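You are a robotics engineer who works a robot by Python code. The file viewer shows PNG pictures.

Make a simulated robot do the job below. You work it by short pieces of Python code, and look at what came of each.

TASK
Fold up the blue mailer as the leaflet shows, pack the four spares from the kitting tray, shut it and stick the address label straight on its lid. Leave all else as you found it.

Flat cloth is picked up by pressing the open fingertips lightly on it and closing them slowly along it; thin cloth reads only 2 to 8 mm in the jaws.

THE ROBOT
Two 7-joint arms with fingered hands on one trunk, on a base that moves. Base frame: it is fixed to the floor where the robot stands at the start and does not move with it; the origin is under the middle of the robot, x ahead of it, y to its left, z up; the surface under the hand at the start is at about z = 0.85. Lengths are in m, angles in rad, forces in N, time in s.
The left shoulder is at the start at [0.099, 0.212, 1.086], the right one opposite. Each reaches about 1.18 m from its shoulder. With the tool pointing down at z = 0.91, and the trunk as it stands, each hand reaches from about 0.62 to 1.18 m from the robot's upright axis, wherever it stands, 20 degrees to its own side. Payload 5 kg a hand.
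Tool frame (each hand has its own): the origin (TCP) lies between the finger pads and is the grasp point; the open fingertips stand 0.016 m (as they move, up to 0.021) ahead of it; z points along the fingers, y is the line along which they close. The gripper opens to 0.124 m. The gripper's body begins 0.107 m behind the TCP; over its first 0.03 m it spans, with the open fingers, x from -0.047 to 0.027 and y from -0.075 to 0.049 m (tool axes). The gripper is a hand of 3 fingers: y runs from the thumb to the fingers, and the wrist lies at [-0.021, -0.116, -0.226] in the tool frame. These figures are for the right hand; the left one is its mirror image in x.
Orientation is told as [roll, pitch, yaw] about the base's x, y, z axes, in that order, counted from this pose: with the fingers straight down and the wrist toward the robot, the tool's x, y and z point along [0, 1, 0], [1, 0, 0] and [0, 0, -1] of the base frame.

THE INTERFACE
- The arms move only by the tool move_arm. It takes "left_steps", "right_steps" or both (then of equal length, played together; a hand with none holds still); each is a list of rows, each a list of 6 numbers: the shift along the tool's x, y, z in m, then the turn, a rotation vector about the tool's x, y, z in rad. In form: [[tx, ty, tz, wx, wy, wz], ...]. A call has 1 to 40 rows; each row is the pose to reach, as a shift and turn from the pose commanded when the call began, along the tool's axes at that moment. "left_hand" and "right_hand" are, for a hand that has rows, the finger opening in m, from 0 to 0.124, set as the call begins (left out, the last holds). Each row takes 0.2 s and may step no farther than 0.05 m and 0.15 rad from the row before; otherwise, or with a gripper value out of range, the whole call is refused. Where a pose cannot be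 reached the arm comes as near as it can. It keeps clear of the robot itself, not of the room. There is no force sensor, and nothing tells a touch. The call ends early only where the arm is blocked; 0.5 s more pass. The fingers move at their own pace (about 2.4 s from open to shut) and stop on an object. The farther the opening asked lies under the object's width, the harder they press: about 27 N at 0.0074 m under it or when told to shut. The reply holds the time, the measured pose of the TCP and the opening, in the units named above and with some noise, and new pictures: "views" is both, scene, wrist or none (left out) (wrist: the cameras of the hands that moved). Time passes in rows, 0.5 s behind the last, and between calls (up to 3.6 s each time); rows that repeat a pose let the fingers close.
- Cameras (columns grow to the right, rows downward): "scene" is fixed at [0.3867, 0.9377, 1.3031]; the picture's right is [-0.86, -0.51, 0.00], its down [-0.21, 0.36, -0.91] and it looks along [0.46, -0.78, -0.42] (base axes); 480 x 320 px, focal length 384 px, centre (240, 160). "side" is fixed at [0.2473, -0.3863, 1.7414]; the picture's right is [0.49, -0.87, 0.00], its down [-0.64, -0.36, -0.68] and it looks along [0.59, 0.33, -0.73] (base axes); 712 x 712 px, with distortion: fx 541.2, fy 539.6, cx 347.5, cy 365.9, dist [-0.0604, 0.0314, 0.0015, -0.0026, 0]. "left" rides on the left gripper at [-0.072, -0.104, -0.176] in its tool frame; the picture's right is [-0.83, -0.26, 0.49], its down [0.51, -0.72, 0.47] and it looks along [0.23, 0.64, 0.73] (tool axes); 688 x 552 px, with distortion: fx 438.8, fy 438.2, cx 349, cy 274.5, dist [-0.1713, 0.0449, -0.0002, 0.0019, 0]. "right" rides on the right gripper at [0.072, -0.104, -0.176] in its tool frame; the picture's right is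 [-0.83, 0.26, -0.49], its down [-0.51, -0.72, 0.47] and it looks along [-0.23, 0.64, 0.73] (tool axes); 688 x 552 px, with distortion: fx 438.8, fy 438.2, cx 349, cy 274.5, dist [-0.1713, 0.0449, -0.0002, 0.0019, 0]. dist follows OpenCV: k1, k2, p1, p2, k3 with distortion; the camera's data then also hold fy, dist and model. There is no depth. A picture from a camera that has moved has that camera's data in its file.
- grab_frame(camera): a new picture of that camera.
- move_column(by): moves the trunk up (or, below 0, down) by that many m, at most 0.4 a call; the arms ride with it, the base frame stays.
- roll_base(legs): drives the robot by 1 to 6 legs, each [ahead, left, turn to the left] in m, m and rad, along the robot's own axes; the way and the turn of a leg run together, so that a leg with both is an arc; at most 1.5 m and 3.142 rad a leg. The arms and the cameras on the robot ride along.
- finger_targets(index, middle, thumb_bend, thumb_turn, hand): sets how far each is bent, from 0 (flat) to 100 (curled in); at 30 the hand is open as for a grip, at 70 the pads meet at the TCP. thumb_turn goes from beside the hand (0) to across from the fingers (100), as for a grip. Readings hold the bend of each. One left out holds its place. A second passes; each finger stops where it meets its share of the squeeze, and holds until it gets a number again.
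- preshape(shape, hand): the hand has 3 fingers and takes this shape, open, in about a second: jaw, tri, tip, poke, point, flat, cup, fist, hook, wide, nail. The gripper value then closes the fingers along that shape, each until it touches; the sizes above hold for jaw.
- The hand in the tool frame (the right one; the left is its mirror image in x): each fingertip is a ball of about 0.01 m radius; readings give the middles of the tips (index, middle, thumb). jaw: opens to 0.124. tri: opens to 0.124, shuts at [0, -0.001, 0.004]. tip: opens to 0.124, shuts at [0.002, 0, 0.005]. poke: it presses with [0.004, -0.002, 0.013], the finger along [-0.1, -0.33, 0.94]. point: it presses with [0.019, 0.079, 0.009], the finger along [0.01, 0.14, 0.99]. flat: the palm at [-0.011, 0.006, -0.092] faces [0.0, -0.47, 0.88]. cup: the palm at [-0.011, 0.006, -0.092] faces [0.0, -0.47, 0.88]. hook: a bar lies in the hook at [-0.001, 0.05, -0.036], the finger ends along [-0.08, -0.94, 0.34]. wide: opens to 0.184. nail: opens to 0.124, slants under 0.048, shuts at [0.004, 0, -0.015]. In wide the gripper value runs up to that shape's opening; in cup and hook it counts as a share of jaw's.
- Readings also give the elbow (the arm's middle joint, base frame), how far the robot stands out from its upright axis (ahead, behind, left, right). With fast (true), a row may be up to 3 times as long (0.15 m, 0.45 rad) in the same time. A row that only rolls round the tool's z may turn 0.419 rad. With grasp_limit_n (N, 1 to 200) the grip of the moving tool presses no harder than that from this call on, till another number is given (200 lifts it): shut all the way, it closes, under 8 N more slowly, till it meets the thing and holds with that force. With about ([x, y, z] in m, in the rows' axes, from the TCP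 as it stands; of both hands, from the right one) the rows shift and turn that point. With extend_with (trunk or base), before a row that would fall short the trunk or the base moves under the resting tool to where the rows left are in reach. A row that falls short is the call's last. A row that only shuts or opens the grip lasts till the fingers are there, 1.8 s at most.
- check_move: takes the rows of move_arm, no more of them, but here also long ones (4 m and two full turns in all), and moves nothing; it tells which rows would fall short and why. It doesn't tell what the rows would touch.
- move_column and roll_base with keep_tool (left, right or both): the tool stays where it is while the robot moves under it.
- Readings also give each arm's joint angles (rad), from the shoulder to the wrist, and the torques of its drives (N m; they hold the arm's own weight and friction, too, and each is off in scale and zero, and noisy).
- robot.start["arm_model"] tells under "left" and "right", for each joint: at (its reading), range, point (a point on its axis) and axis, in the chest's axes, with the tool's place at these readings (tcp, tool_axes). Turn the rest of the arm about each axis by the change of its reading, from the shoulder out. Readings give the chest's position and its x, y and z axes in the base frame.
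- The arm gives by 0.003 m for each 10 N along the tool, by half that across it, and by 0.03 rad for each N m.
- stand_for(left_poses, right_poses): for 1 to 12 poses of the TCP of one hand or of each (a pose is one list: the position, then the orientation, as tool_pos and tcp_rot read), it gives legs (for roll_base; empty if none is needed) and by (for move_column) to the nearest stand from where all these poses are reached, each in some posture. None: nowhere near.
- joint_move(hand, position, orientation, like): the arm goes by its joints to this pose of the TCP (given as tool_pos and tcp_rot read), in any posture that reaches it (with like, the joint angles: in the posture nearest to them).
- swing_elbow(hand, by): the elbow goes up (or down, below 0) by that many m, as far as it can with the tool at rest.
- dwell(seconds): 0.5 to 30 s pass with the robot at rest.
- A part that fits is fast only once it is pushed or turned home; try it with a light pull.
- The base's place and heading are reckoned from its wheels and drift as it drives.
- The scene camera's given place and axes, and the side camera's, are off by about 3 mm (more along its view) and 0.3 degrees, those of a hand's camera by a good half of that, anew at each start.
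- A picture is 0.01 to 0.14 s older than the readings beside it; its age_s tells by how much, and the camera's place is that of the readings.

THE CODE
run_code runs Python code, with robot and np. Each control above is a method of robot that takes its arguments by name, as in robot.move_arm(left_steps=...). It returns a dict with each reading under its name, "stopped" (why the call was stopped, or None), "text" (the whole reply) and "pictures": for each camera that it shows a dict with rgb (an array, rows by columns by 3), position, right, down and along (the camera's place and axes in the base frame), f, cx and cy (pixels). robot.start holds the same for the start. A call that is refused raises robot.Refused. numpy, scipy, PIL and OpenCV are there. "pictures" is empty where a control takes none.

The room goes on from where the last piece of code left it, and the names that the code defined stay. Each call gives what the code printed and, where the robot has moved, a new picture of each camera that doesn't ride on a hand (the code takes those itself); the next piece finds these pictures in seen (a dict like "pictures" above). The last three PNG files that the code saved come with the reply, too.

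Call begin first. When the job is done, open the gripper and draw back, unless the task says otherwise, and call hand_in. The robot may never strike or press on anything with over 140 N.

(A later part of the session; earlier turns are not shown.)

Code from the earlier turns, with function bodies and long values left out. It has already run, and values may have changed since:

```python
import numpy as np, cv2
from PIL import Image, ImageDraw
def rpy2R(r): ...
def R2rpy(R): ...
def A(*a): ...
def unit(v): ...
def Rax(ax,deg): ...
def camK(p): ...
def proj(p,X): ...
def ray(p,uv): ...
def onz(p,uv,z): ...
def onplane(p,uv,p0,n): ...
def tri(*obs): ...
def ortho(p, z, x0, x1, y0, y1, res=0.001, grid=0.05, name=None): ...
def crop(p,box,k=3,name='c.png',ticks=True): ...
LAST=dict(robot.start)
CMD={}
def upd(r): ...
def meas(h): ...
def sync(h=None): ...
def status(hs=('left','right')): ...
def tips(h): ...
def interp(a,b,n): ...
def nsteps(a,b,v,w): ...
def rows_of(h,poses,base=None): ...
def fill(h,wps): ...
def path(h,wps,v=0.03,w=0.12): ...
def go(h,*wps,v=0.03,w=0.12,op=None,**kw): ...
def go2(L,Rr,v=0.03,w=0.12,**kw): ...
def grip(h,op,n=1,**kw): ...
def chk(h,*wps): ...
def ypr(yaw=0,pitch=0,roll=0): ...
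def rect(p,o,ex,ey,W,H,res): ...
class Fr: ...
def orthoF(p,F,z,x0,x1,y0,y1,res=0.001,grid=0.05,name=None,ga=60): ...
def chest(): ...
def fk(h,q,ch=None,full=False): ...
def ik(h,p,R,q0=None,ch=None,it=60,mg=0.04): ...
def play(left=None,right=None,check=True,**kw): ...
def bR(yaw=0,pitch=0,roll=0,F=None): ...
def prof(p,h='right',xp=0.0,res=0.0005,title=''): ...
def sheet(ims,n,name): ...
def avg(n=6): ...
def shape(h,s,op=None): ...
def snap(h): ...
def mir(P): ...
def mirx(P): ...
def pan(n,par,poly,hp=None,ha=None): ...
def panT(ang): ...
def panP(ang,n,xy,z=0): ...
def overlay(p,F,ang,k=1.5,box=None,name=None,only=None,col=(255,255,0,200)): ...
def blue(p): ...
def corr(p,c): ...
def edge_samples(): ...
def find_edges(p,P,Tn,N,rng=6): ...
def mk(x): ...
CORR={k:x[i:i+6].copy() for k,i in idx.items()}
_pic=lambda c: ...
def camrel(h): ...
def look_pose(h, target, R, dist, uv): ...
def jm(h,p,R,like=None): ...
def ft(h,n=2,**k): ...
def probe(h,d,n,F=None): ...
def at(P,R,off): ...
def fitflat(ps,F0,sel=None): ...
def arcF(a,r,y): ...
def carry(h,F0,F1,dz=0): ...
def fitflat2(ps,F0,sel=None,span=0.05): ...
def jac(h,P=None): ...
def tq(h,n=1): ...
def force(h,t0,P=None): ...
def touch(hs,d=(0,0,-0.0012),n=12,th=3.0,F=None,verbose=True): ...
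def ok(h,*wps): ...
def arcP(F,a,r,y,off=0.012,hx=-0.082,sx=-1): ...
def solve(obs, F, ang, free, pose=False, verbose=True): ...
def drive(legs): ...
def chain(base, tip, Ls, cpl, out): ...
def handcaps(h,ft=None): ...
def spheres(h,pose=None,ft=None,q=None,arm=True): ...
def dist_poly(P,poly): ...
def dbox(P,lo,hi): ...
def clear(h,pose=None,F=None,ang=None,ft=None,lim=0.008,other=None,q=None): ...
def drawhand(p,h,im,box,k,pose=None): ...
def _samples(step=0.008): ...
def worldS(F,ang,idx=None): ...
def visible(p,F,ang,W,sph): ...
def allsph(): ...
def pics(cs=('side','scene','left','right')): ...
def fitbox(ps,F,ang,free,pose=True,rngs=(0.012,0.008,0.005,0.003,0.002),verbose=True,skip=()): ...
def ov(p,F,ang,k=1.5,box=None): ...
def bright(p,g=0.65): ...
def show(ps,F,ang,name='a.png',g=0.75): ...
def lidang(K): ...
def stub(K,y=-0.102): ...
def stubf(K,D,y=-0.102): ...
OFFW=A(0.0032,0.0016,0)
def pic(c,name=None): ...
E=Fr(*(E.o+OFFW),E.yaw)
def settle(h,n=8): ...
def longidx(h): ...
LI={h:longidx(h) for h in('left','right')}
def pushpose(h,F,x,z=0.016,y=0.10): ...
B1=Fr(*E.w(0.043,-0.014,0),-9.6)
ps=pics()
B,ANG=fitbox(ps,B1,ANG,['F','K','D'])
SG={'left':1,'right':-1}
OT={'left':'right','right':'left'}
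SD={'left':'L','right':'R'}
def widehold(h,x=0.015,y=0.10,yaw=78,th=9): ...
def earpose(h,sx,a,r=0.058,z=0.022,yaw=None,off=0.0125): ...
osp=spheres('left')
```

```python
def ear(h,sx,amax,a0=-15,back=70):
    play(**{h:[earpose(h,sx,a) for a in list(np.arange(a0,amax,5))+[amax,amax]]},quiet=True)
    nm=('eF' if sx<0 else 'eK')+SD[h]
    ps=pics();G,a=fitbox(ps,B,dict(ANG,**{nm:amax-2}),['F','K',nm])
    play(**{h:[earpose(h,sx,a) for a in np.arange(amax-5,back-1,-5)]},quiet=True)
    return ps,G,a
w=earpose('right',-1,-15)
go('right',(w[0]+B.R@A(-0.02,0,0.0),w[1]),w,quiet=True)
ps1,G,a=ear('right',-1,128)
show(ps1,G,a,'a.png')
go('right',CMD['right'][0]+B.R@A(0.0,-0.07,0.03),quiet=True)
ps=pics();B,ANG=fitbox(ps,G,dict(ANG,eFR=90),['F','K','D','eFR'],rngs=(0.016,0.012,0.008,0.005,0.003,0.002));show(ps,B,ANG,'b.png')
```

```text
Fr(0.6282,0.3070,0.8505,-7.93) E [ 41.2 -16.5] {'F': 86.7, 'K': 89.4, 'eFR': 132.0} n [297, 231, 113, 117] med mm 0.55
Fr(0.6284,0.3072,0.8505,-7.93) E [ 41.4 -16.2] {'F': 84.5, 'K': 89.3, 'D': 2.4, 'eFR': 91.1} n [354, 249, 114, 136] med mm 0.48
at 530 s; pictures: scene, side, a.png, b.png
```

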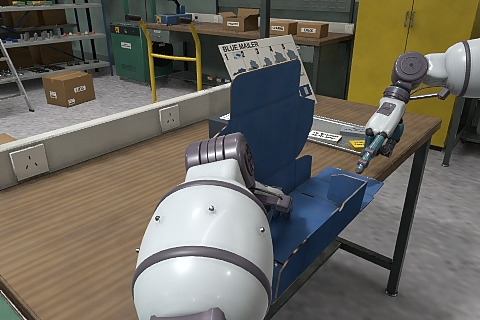

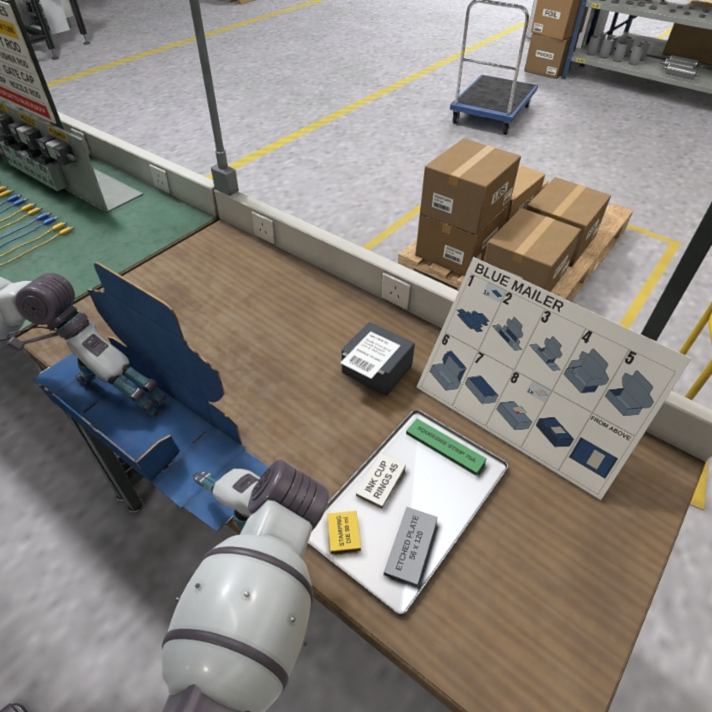

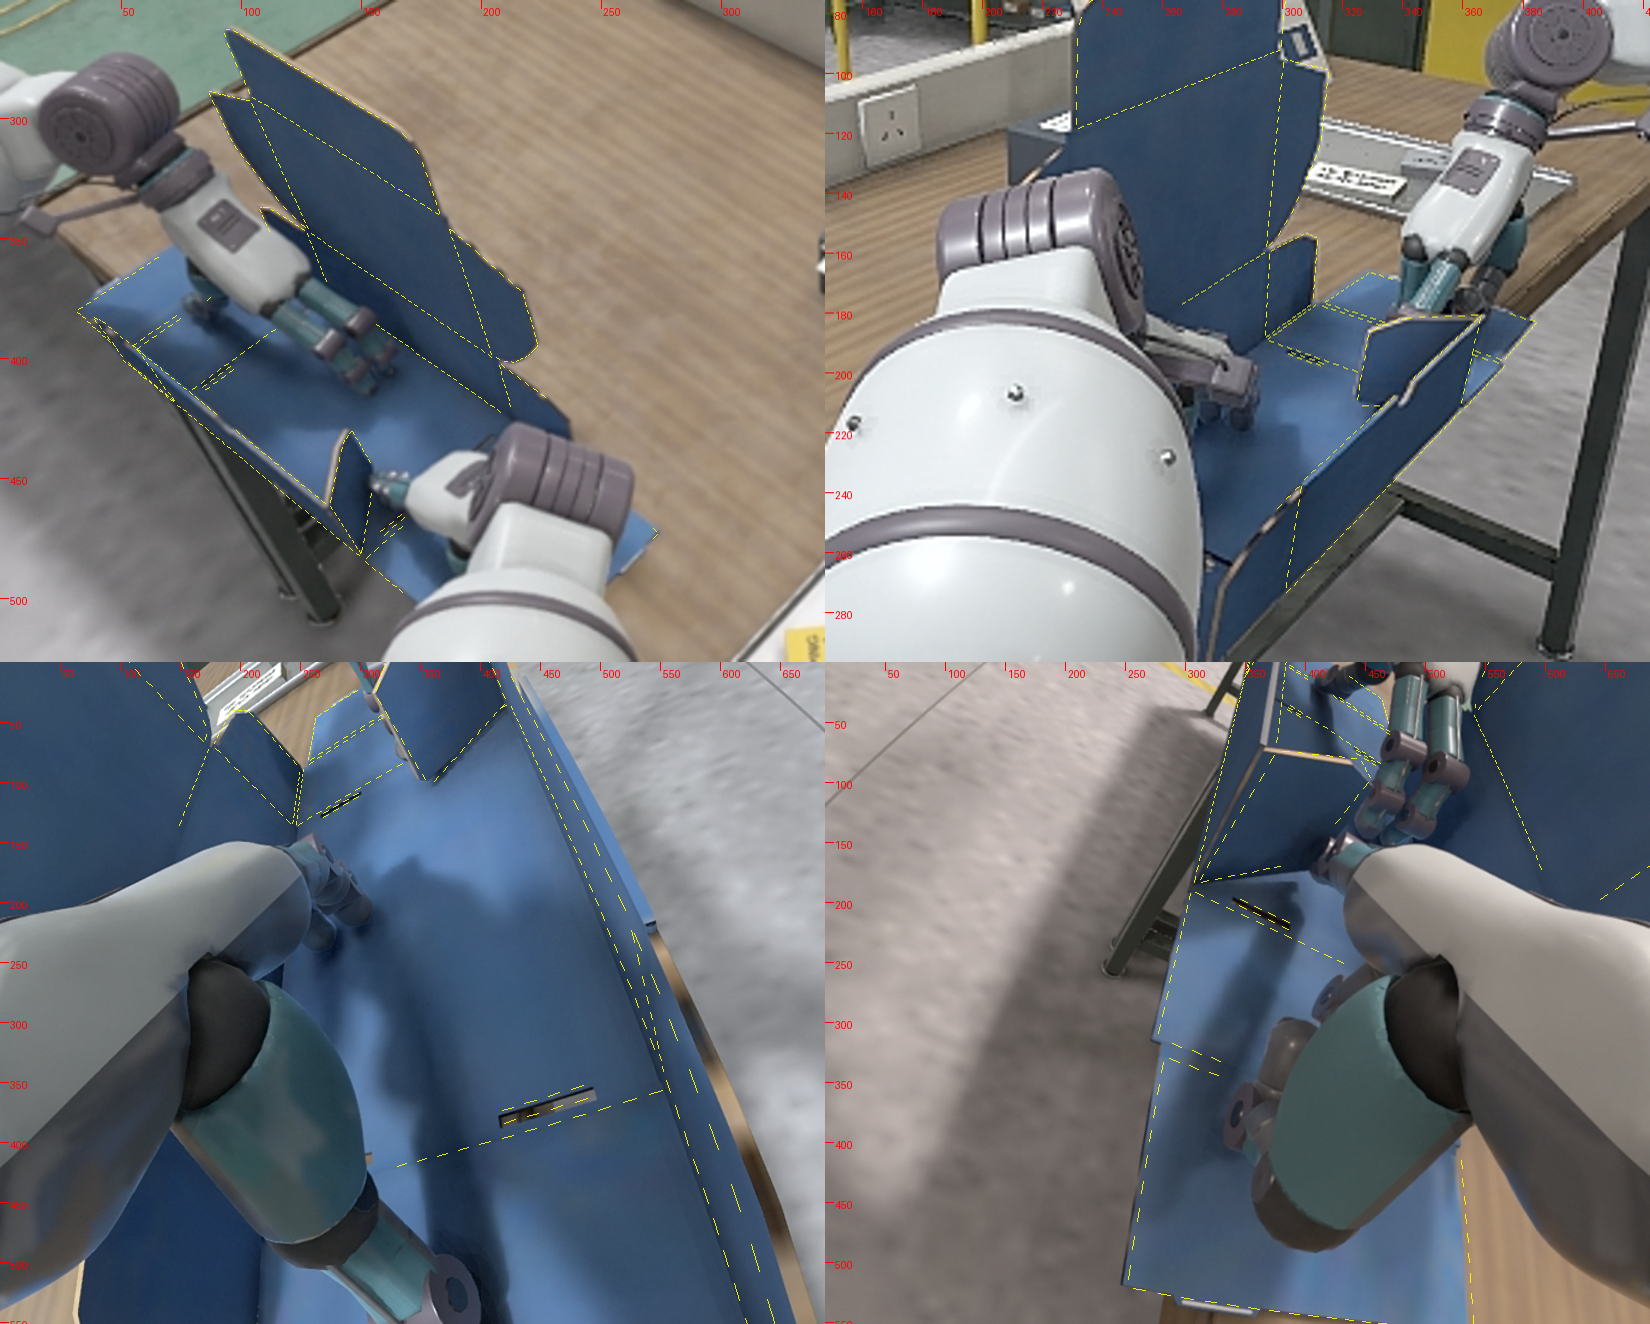

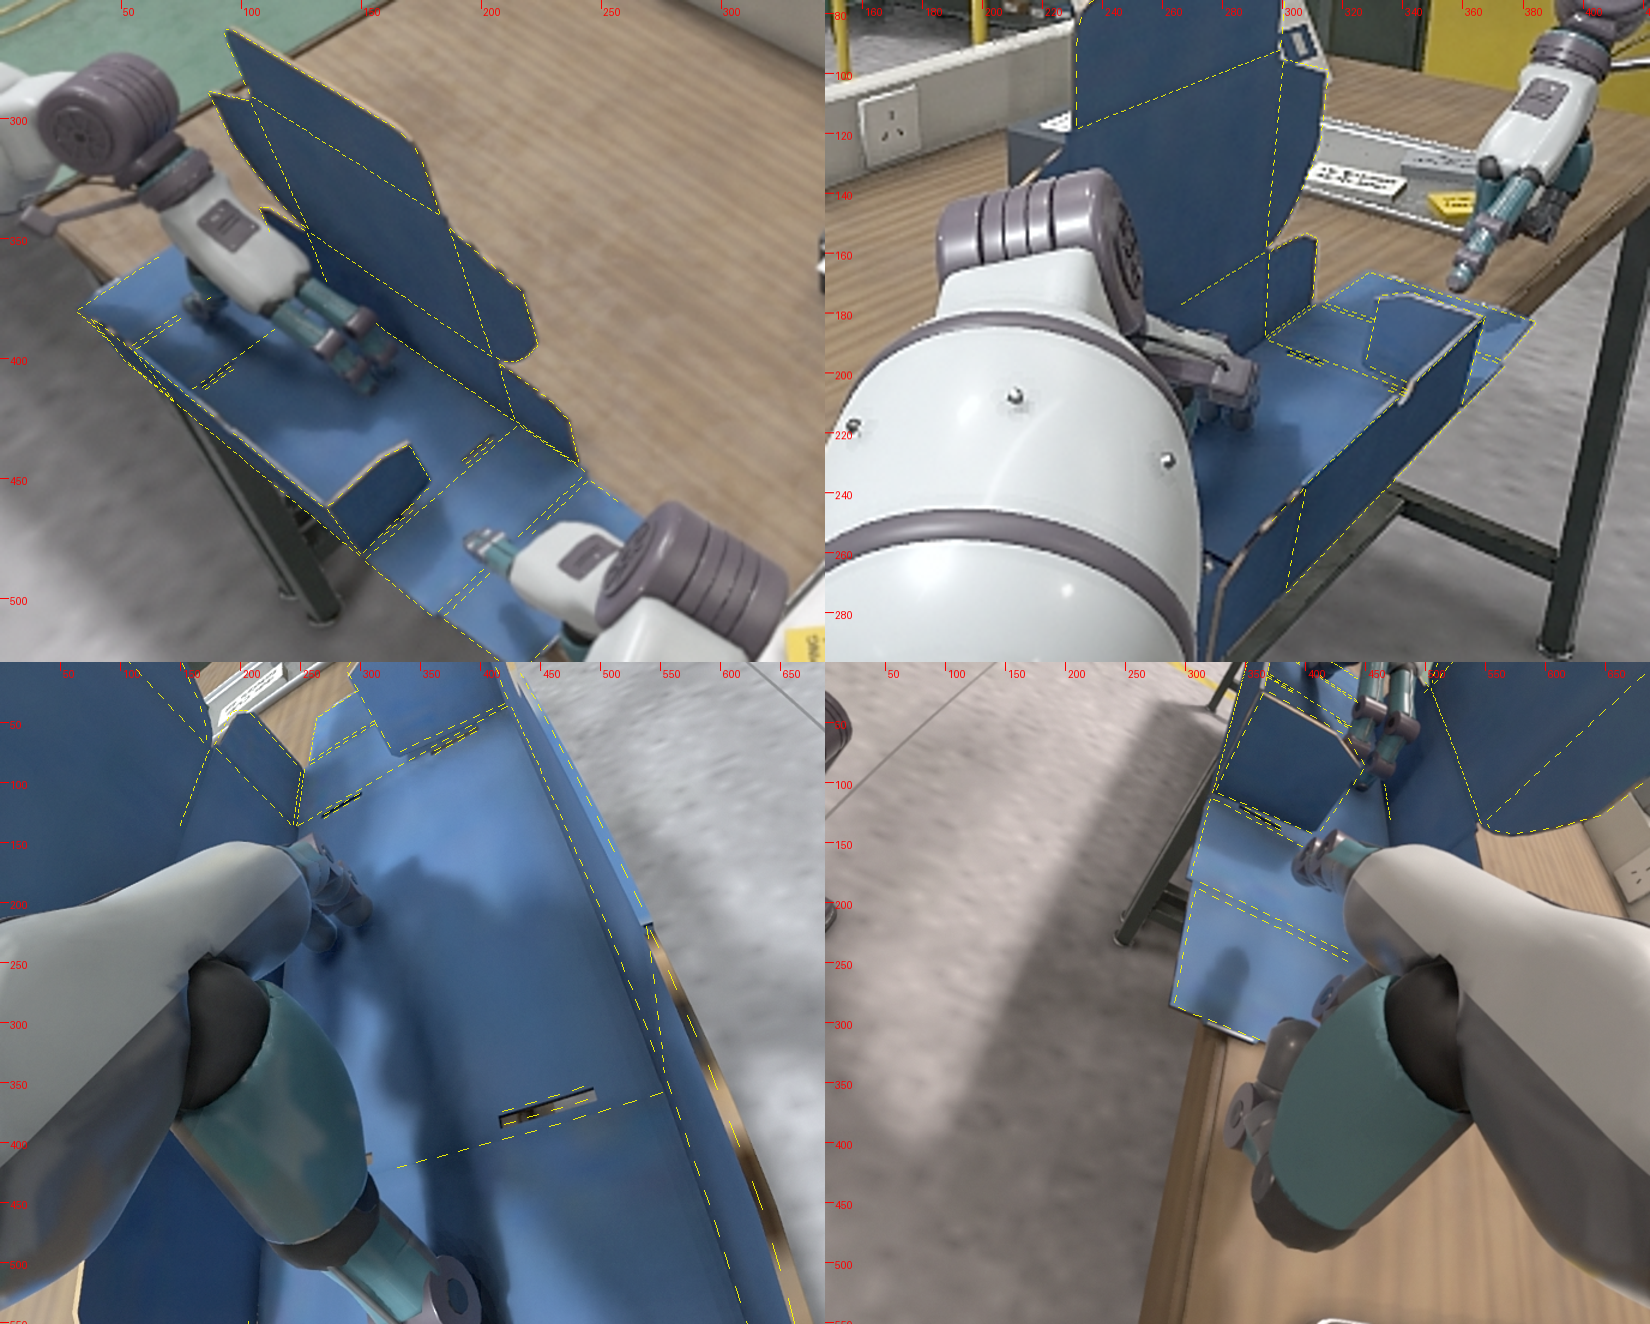

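```python
w=earpose('right',1,-15)
wps=[at(B.w(0.0,-0.24,0.05),w[1],LI['right']),at(B.w(0.11,-0.24,0.035),w[1],LI['right']),w]
for q in path('right',wps)[::2]: 
    s=clear('right',q,B,ANG)
    if s: print(s)
go('right',*wps,quiet=True,v=0.02)
ps1,G,a=ear('right',1,128)
go('right',CMD['right'][0]+B.R@A(0.0,-0.07,0.03),quiet=True)
ps=pics();B,ANG=fitbox(ps,G,dict(ANG,eKR=90,K=a['K']),['F','K','D','eFR','eKR'],rngs=(0.016,0.012,0.008,0.005,0.003,0.002));show(ps,B,ANG,'b.png')
```

```text
Fr(0.6286,0.3079,0.8505,-8.08) E [ 41.4 -15.5] {'F': 84.0, 'K': 89.2, 'eKR': 128.8} n [232, 198, 92, 109] med mm 0.45
Fr(0.6285,0.3074,0.8505,-7.91) E [ 41.5 -16.1] {'F': 84.1, 'K': 77.7, 'D': 16.6, 'eFR': 91.6, 'eKR': 93.2} n [297, 214, 112, 135] med mm 0.36
at 546 s; pictures: scene, side, b.png
```

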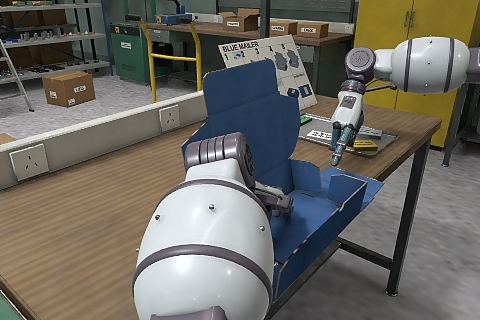

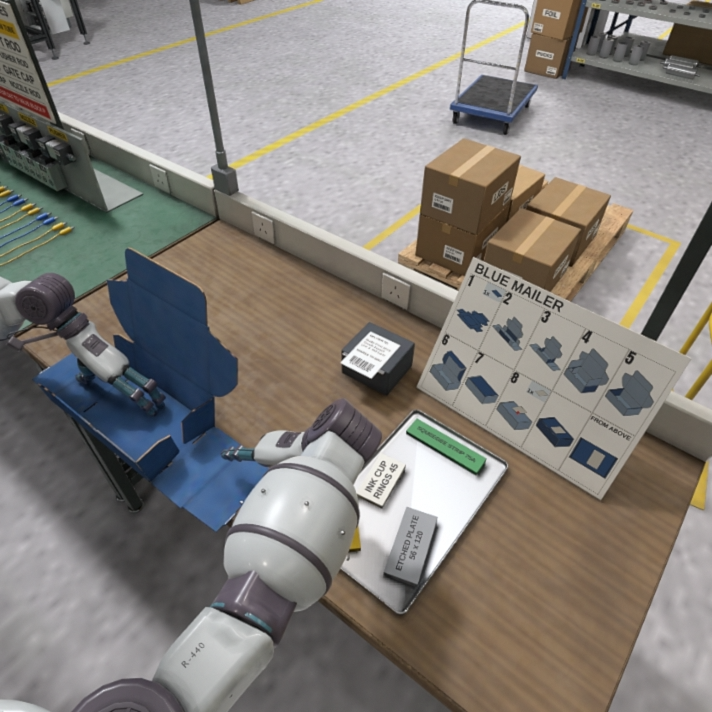

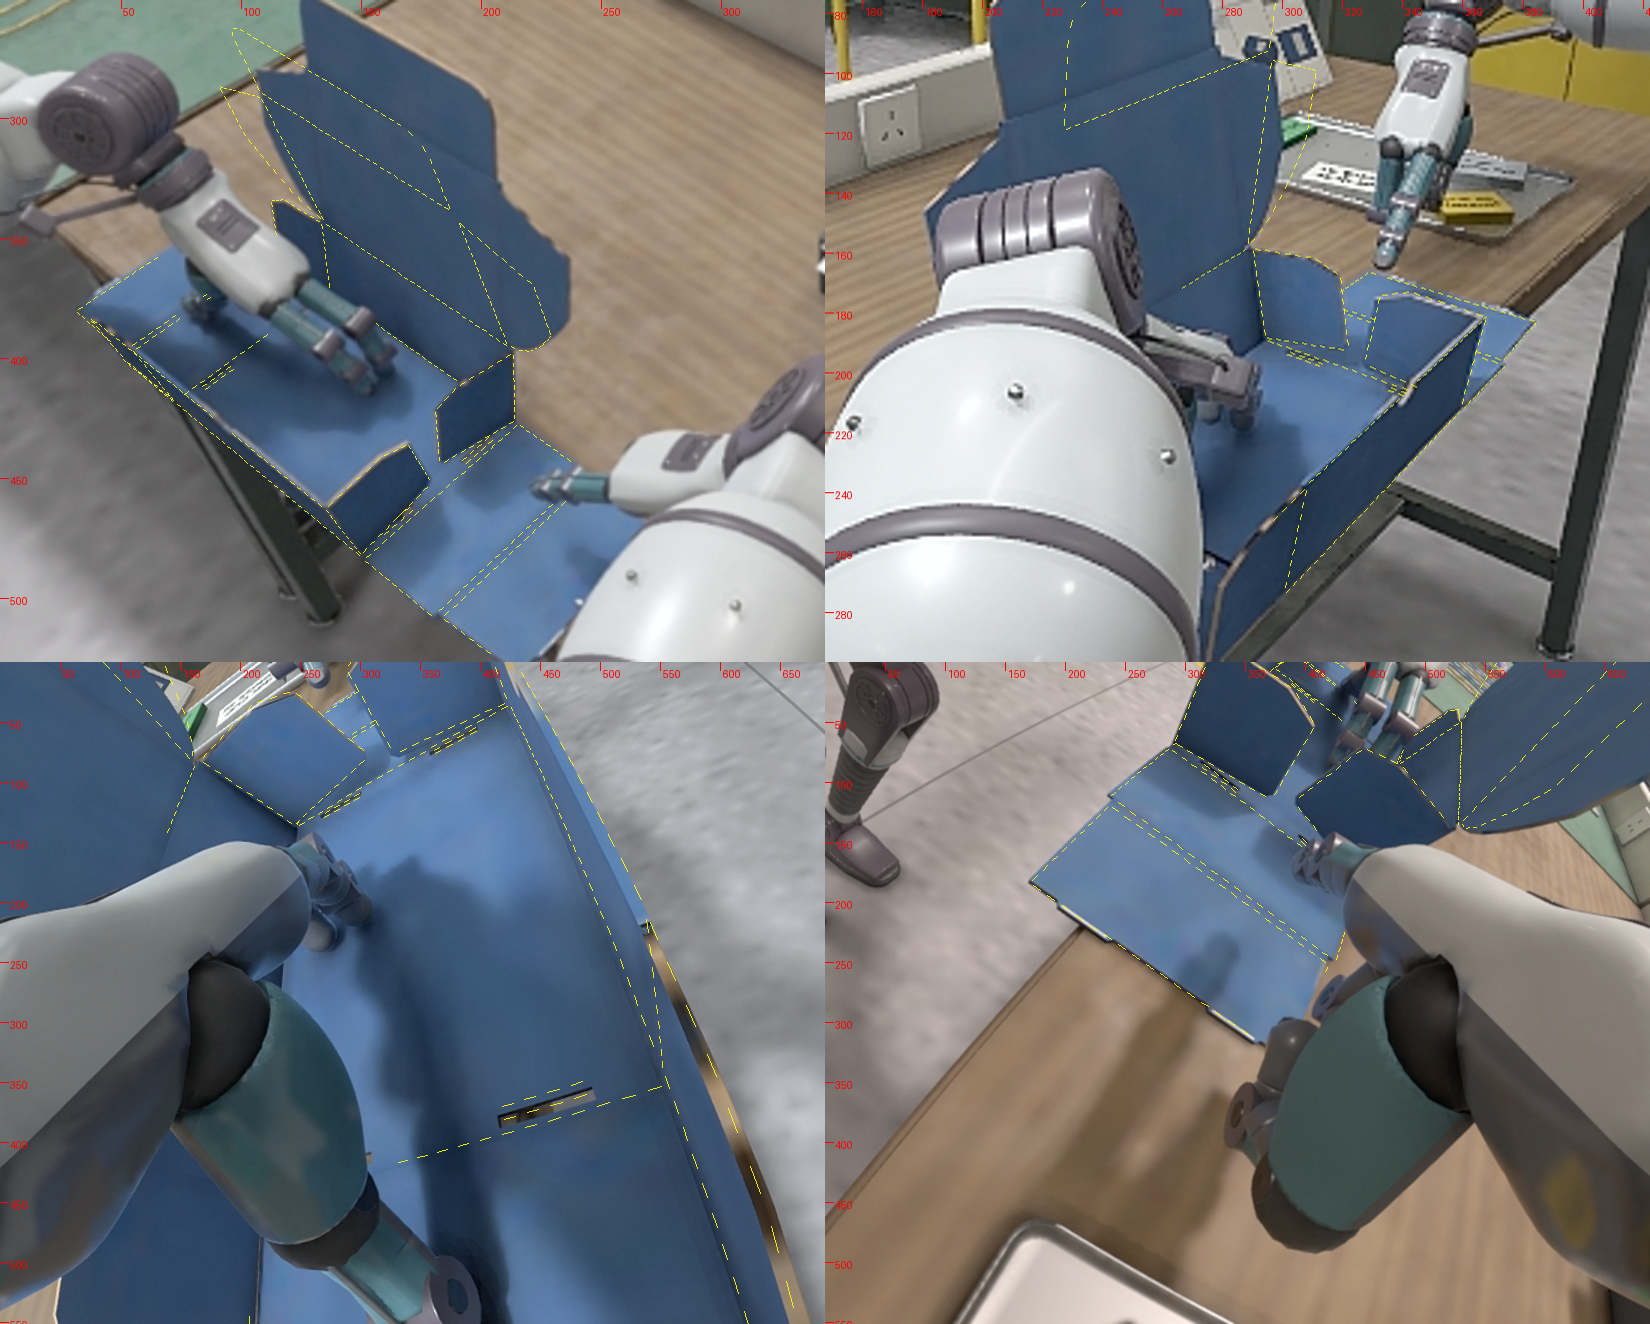

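```python
B,ANG=fitbox(ps,B,dict(ANG,D=0),['F','K','D','eFR','eKR'])
go('left',CMD['left'][0]+A(0,0,0.04),CMD['left'][0]+B.R@A(-0.03,0.05,0.15),(B.w(-0.03,0.36,0.15),bR(-80,0,F=B)),quiet=True)
go('right',(B.w(-0.02,-0.30,0.18),bR(80,0,F=B)),quiet=True)
shape('right','jaw',0.11);LI['left']=longidx('left');upd(robot.dwell(seconds=2));LI['left']=np.array(LAST['left_fingertips'][0]);print(LI,LAST['right_fingertips'])
def jawhold(h,x=0.012,y=0.03,yaw=80,th=9,F=None):
    F=F or B
    sg=SG[h];f=np.array(LAST[h+'_fingertips']);mid=(f[:2].mean(0)+f[2])/2;R_=bR(-sg*yaw,0,F=F)
    wps=[at(F.w(x-0.02,sg*y,0.16),R_,mid),at(F.w(x,sg*y,0.08),R_,mid),at(F.w(x,sg*y,0.018),R_,mid)]
    for q in path(h,wps):
        s=clear(h,q,F,ANG,lim=0.004)
        if s: print('hold',s)
    go(h,*wps,v=0.02,quiet=True)
    touch([h],d=(0,0,-0.0015),th=th,F=F,verbose=False)
jawhold('right')
ps=pics();B,ANG=fitbox(ps,B,ANG,['F','K','D','eFR','eKR']);show(ps,B,ANG,'b.png')
```

```text
Fr(0.6284,0.3070,0.8505,-7.88) E [ 41.4 -16.5] {'F': 84.2, 'K': 78.0, 'D': 0.5, 'eFR': 92.2, 'eKR': 93.7} n [344, 247, 111, 148] med mm 0.37
left [[-0.0155, 0.1101, -0.0202], [0.0132, -0.0043, -0.0573], [-0.0078, -0.0039, -0.0495]] [5.0, 93.0, 100.0, 100.0]
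{'left': array([-0.0171,  0.1219, -0.0342]), 'right': array([ 0.0163,  0.1191, -0.0304])} [[0.0091, 0.065, 0.0053], [-0.0155, 0.065, 0.0047], [0.0002, -0.0659, 0.0044]]
right touch tips [[12.2, 37.5, 12.2], [36.1, 33.1, 13.7], [-1.5, -93.0, 11.3]]
Fr(0.6288,0.3080,0.8505,-7.84) E [ 41.6 -15.4] {'F': 84.0, 'K': 78.1, 'D': 0.4, 'eFR': 98.7, 'eKR': 86.2} n [273, 313, 248, 153] med mm 0.46
at 574 s; pictures: scene, side, b.png
```

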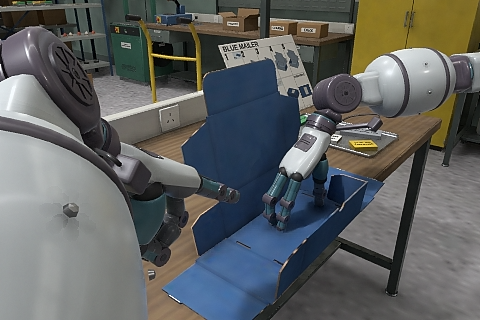

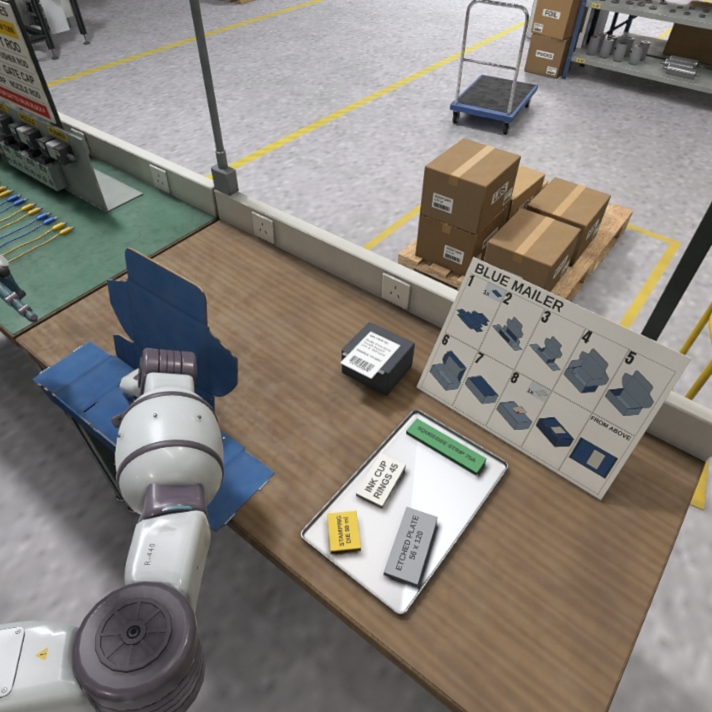

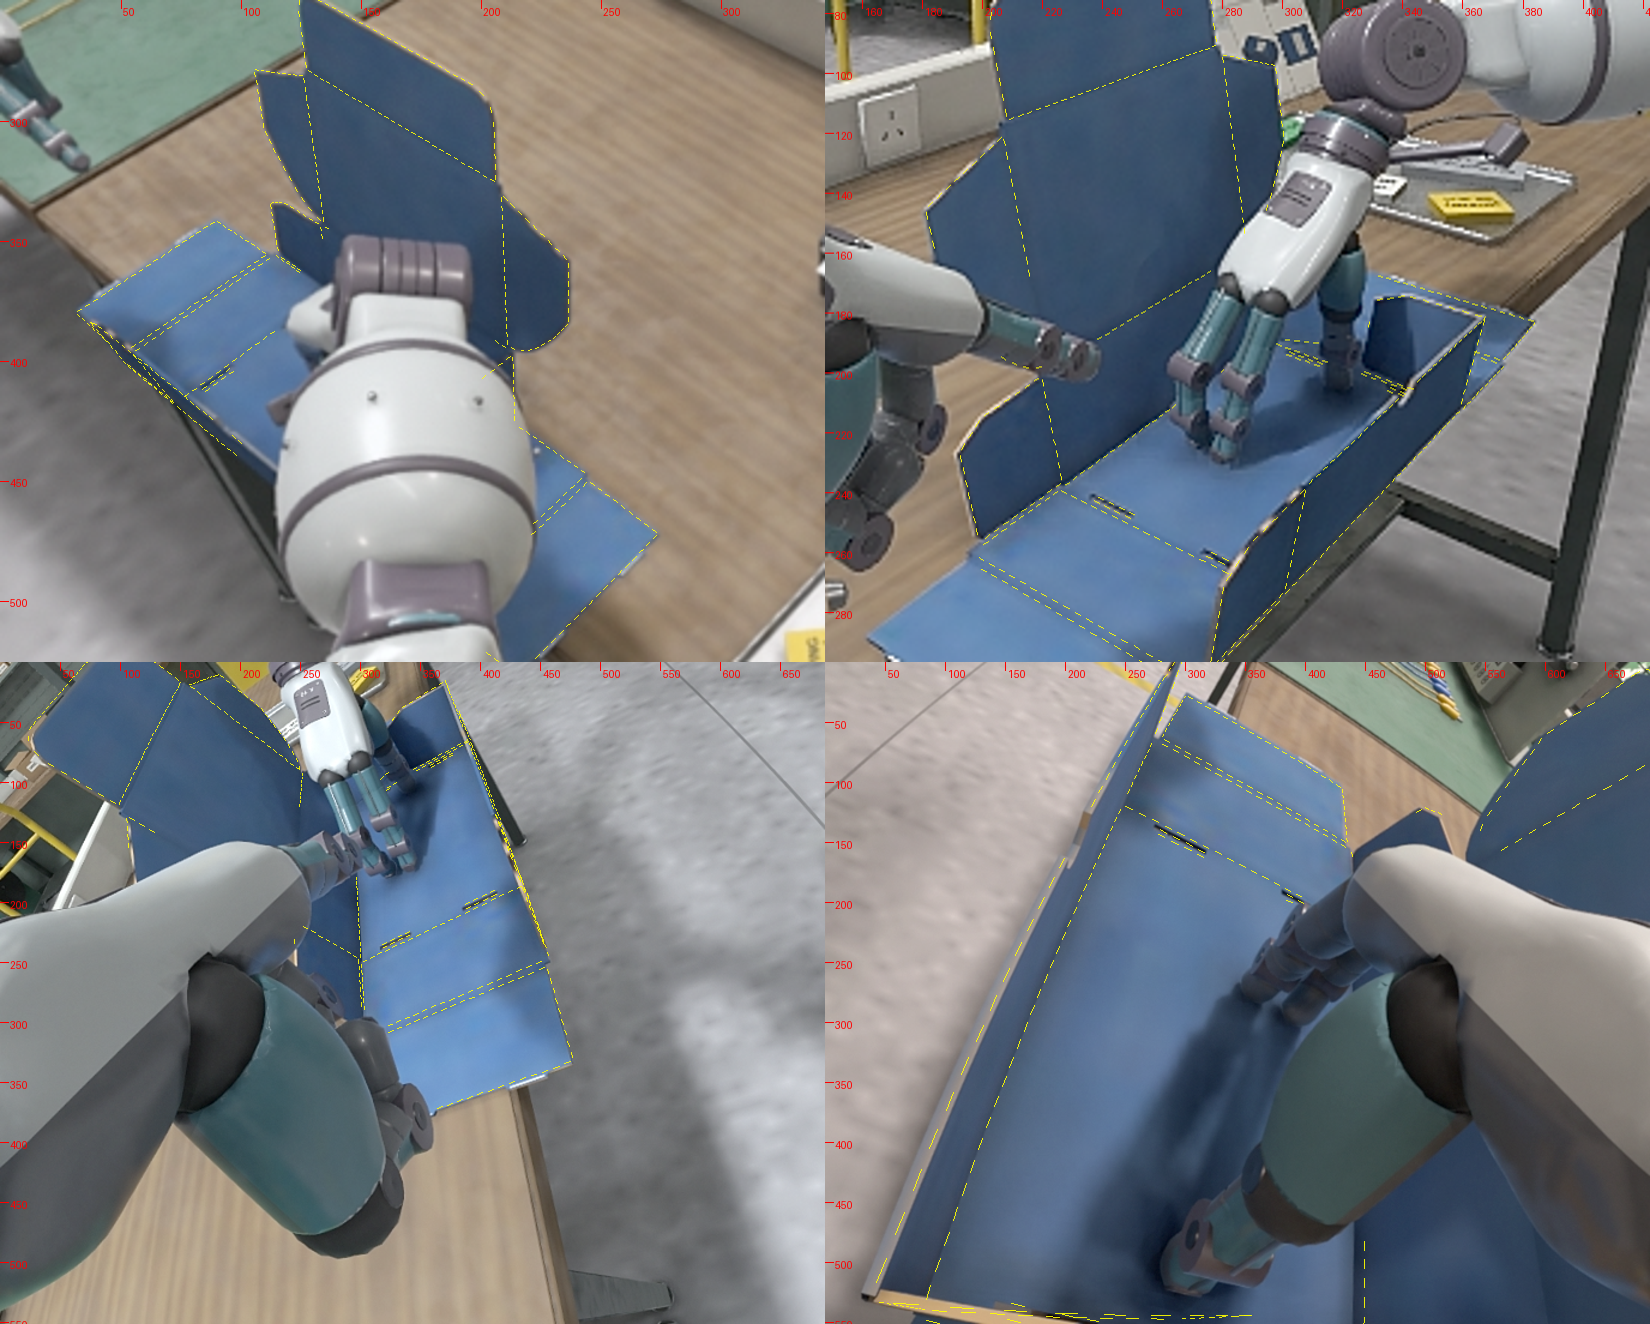

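```python
ANG.update(eFR=92,eKR=93)
print('K92',clear('right',None,B,dict(ANG,K=92),lim=0.01))
def checkpath(h,wps,ang=None,lim=0.005,F=None,step=2):
    o=spheres(OT[h]);bad=False
    for i,q in enumerate(path(h,wps)[::step]):
        s=clear(h,q,F or B,ang or ANG,other=o,lim=lim)
        if s: print(' path',i,s);bad=True
    return not bad
w=earpose('left',-1,-15)
wps=[at(B.w(-0.125,0.23,0.10),w[1],LI['left']),(w[0]+B.R@A(-0.02,0,0.0),w[1]),w]
assert checkpath('left',wps)
go('left',*wps,quiet=True)
ps1,G,a=ear('left',-1,128)
go('left',CMD['left'][0]+B.R@A(0.0,0.07,0.03),quiet=True)
ps=pics();B,ANG=fitbox(ps,G,dict(ANG,eFL=90),['F','K','D','eFL'],rngs=(0.016,0.012,0.008,0.005,0.003,0.002));show(ps,B,ANG,'a.png')
w=earpose('left',1,-17)
wps=[at(B.w(0.0,0.24,0.05),w[1],LI['left']),at(B.w(0.115,0.24,0.035),w[1],LI['left']),w]
assert checkpath('left',wps)
go('left',*wps,quiet=True,v=0.02)
ps1,G,a=ear('left',1,128)
go('left',CMD['left'][0]+B.R@A(-0.02,0.09,0.06),quiet=True)
ps=pics();B,ANG=fitbox(ps,G,dict(ANG,eKL=90),['F','K','D','eFL','eKL'],rngs=(0.016,0.012,0.008,0.005,0.003,0.002));show(ps,B,ANG,'b.png')
```

```text
K92 table:i3 2,m3 4,t3 1 | base:i3 0,m3 2,t3 -1 | D:wrist 8 | wR:wrist 3
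Fr(0.6283,0.3083,0.8505,-7.94) E [ 41.1 -15.2] {'F': 89.3, 'K': 78.0, 'eFL': 127.4} n [259, 264, 121, 145] med mm 0.52
Fr(0.6290,0.3086,0.8505,-7.99) E [ 41.7 -14.7] {'F': 87.9, 'K': 77.9, 'D': 0.8, 'eFL': 84.3} n [279, 323, 93, 148] med mm 0.48
Fr(0.6286,0.3076,0.8505,-8.07) E [ 41.5 -15.8] {'F': 88.0, 'K': 76.4, 'eKL': 128.0} n [257, 306, 83, 118] med mm 0.52
Fr(0.6290,0.3086,0.8505,-7.94) E [ 41.7 -14.7] {'F': 87.9, 'K': 80.3, 'D': 0.4, 'eFL': 84.8, 'eKL': 91.3} n [276, 338, 154, 153] med mm 0.49
at 602 s; pictures: scene, side, a.png, b.png
```

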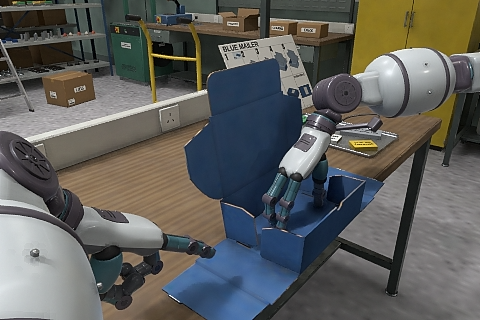

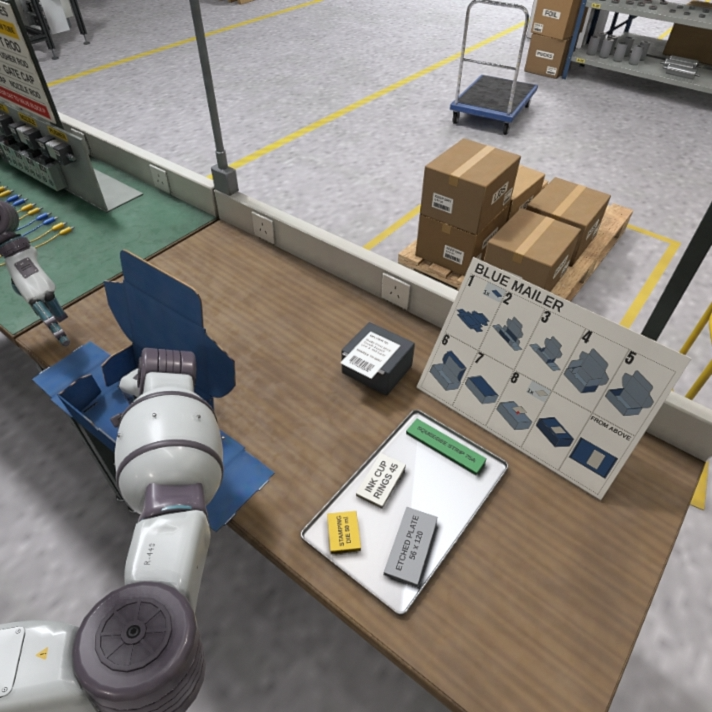

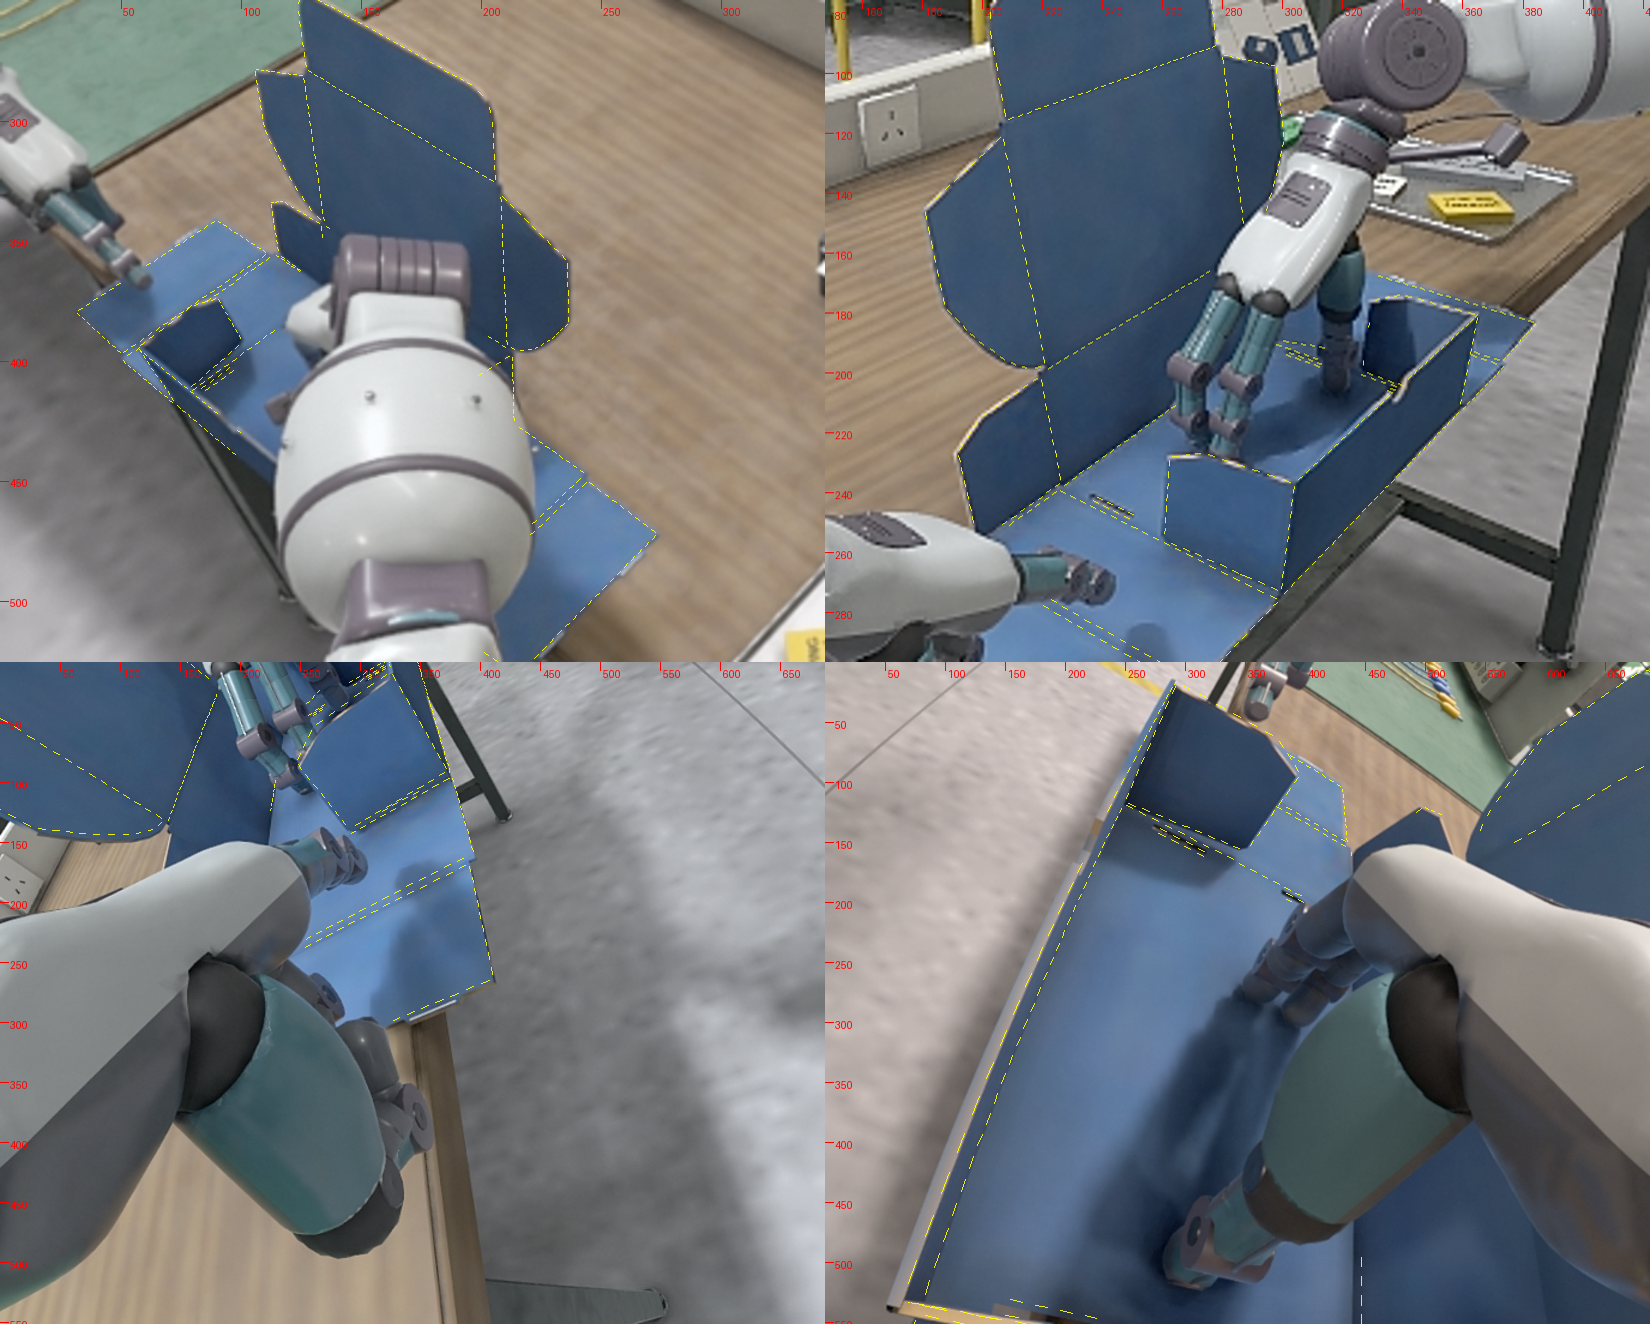

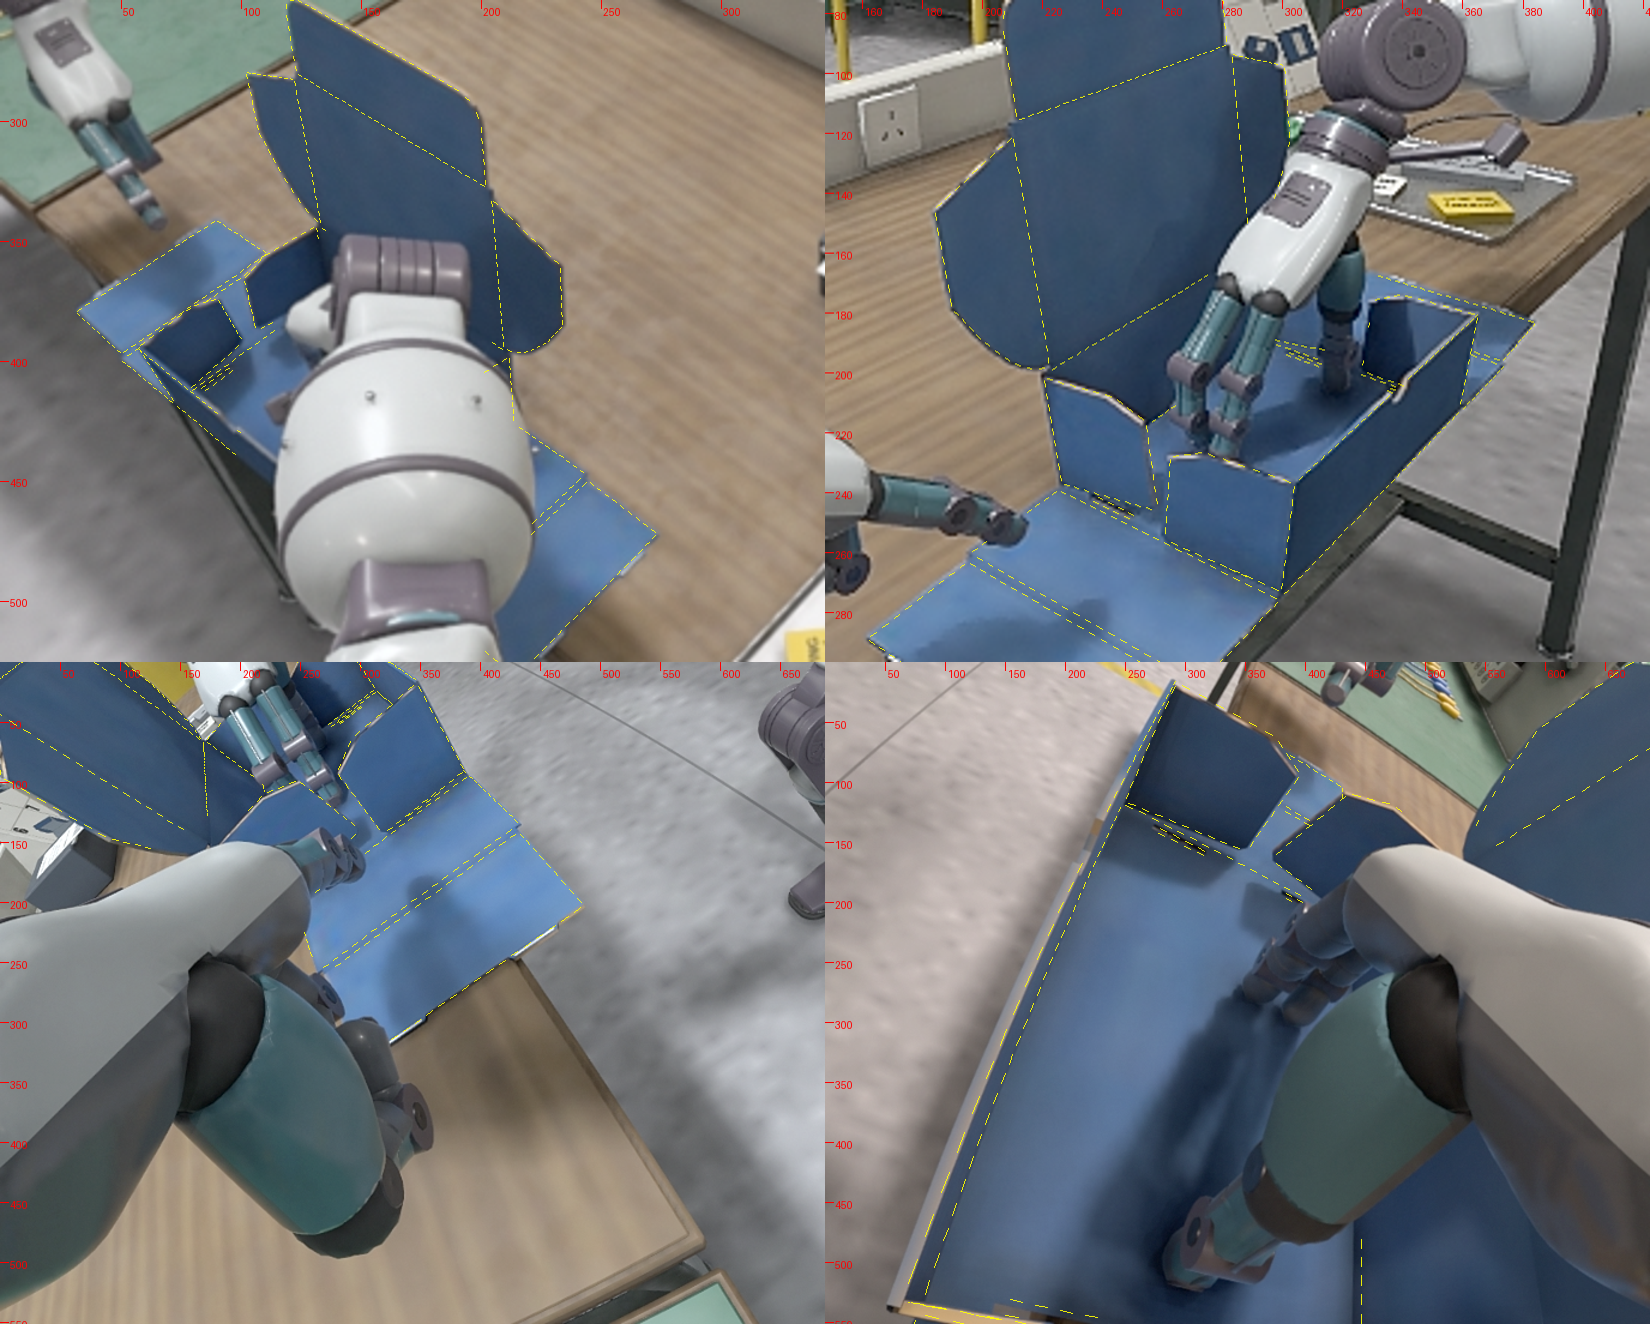

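```python
w=earpose('left',-1,75)
wps=[(w[0]+B.R@A(0,0.03,0.02),w[1]),w]
assert checkpath('left',wps)
go('left',*wps,quiet=True)
ps1,G,a=ear('left',-1,137,a0=80)
go('left',CMD['left'][0]+B.R@A(0.0,0.06,0.03),quiet=True)
Rk=bR(-100,-8,F=B)
def kpose(K): return at(B.w(panP(dict(ANG,K=K),'K',(0.082+0.055,0.105),-0.0125)),Rk,LI['left'])
wps=[at(B.w(0.03,0.22,0.05),Rk,LI['left']),at(B.w(0.125,0.22,0.05),Rk,LI['left']),kpose(65)]
assert checkpath('left',wps)
print(clear('left',kpose(93),B,dict(ANG,K=93)))
go('left',*wps,quiet=True,v=0.02)
play(left=[kpose(K) for K in list(np.arange(67,93.1,2))+[94,94,94]+list(np.arange(92,70,-2))])
go('left',at(B.w(0.125,0.22,0.05),Rk,LI['left']),at(B.w(0.02,0.26,0.10),bR(-85,0,F=B),LI['left']),quiet=True)
ps=pics();B,ANG=fitbox(ps,G,dict(ANG,eFL=91,K=89),['F','K','D','eFL','eKL'],rngs=(0.016,0.012,0.008,0.005,0.003,0.002));show(ps,B,ANG,'b.png')
```

```text
Fr(0.6288,0.3081,0.8505,-7.89) E [ 41.6 -15.3] {'F': 87.5, 'K': 80.2, 'eFL': 133.2} n [245, 259, 112, 147] med mm 0.52
K:i2 5,i3 2 | eKL:i2 7,i3 8
left p [0.8039 0.5036 0.8501] rpy [  -0.1   -7.9 -108.1] err mm [-1.4  1.3 -0. ] deg [ 0.1  0.  -0.1] op 0.1089 bend [0.0, 93.0, 100.0, 100.0] q [ 1.64  0.62 -0.92  1.12  1.83 -1.51 -1.32]
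Fr(0.6292,0.3087,0.8505,-7.91) E [ 41.9 -14.6] {'F': 86.6, 'K': 90.8, 'D': 0.8, 'eFL': 94.1, 'eKL': 91.2} n [269, 335, 165, 152] med mm 0.48
at 624 s; pictures: scene, side, b.png
```

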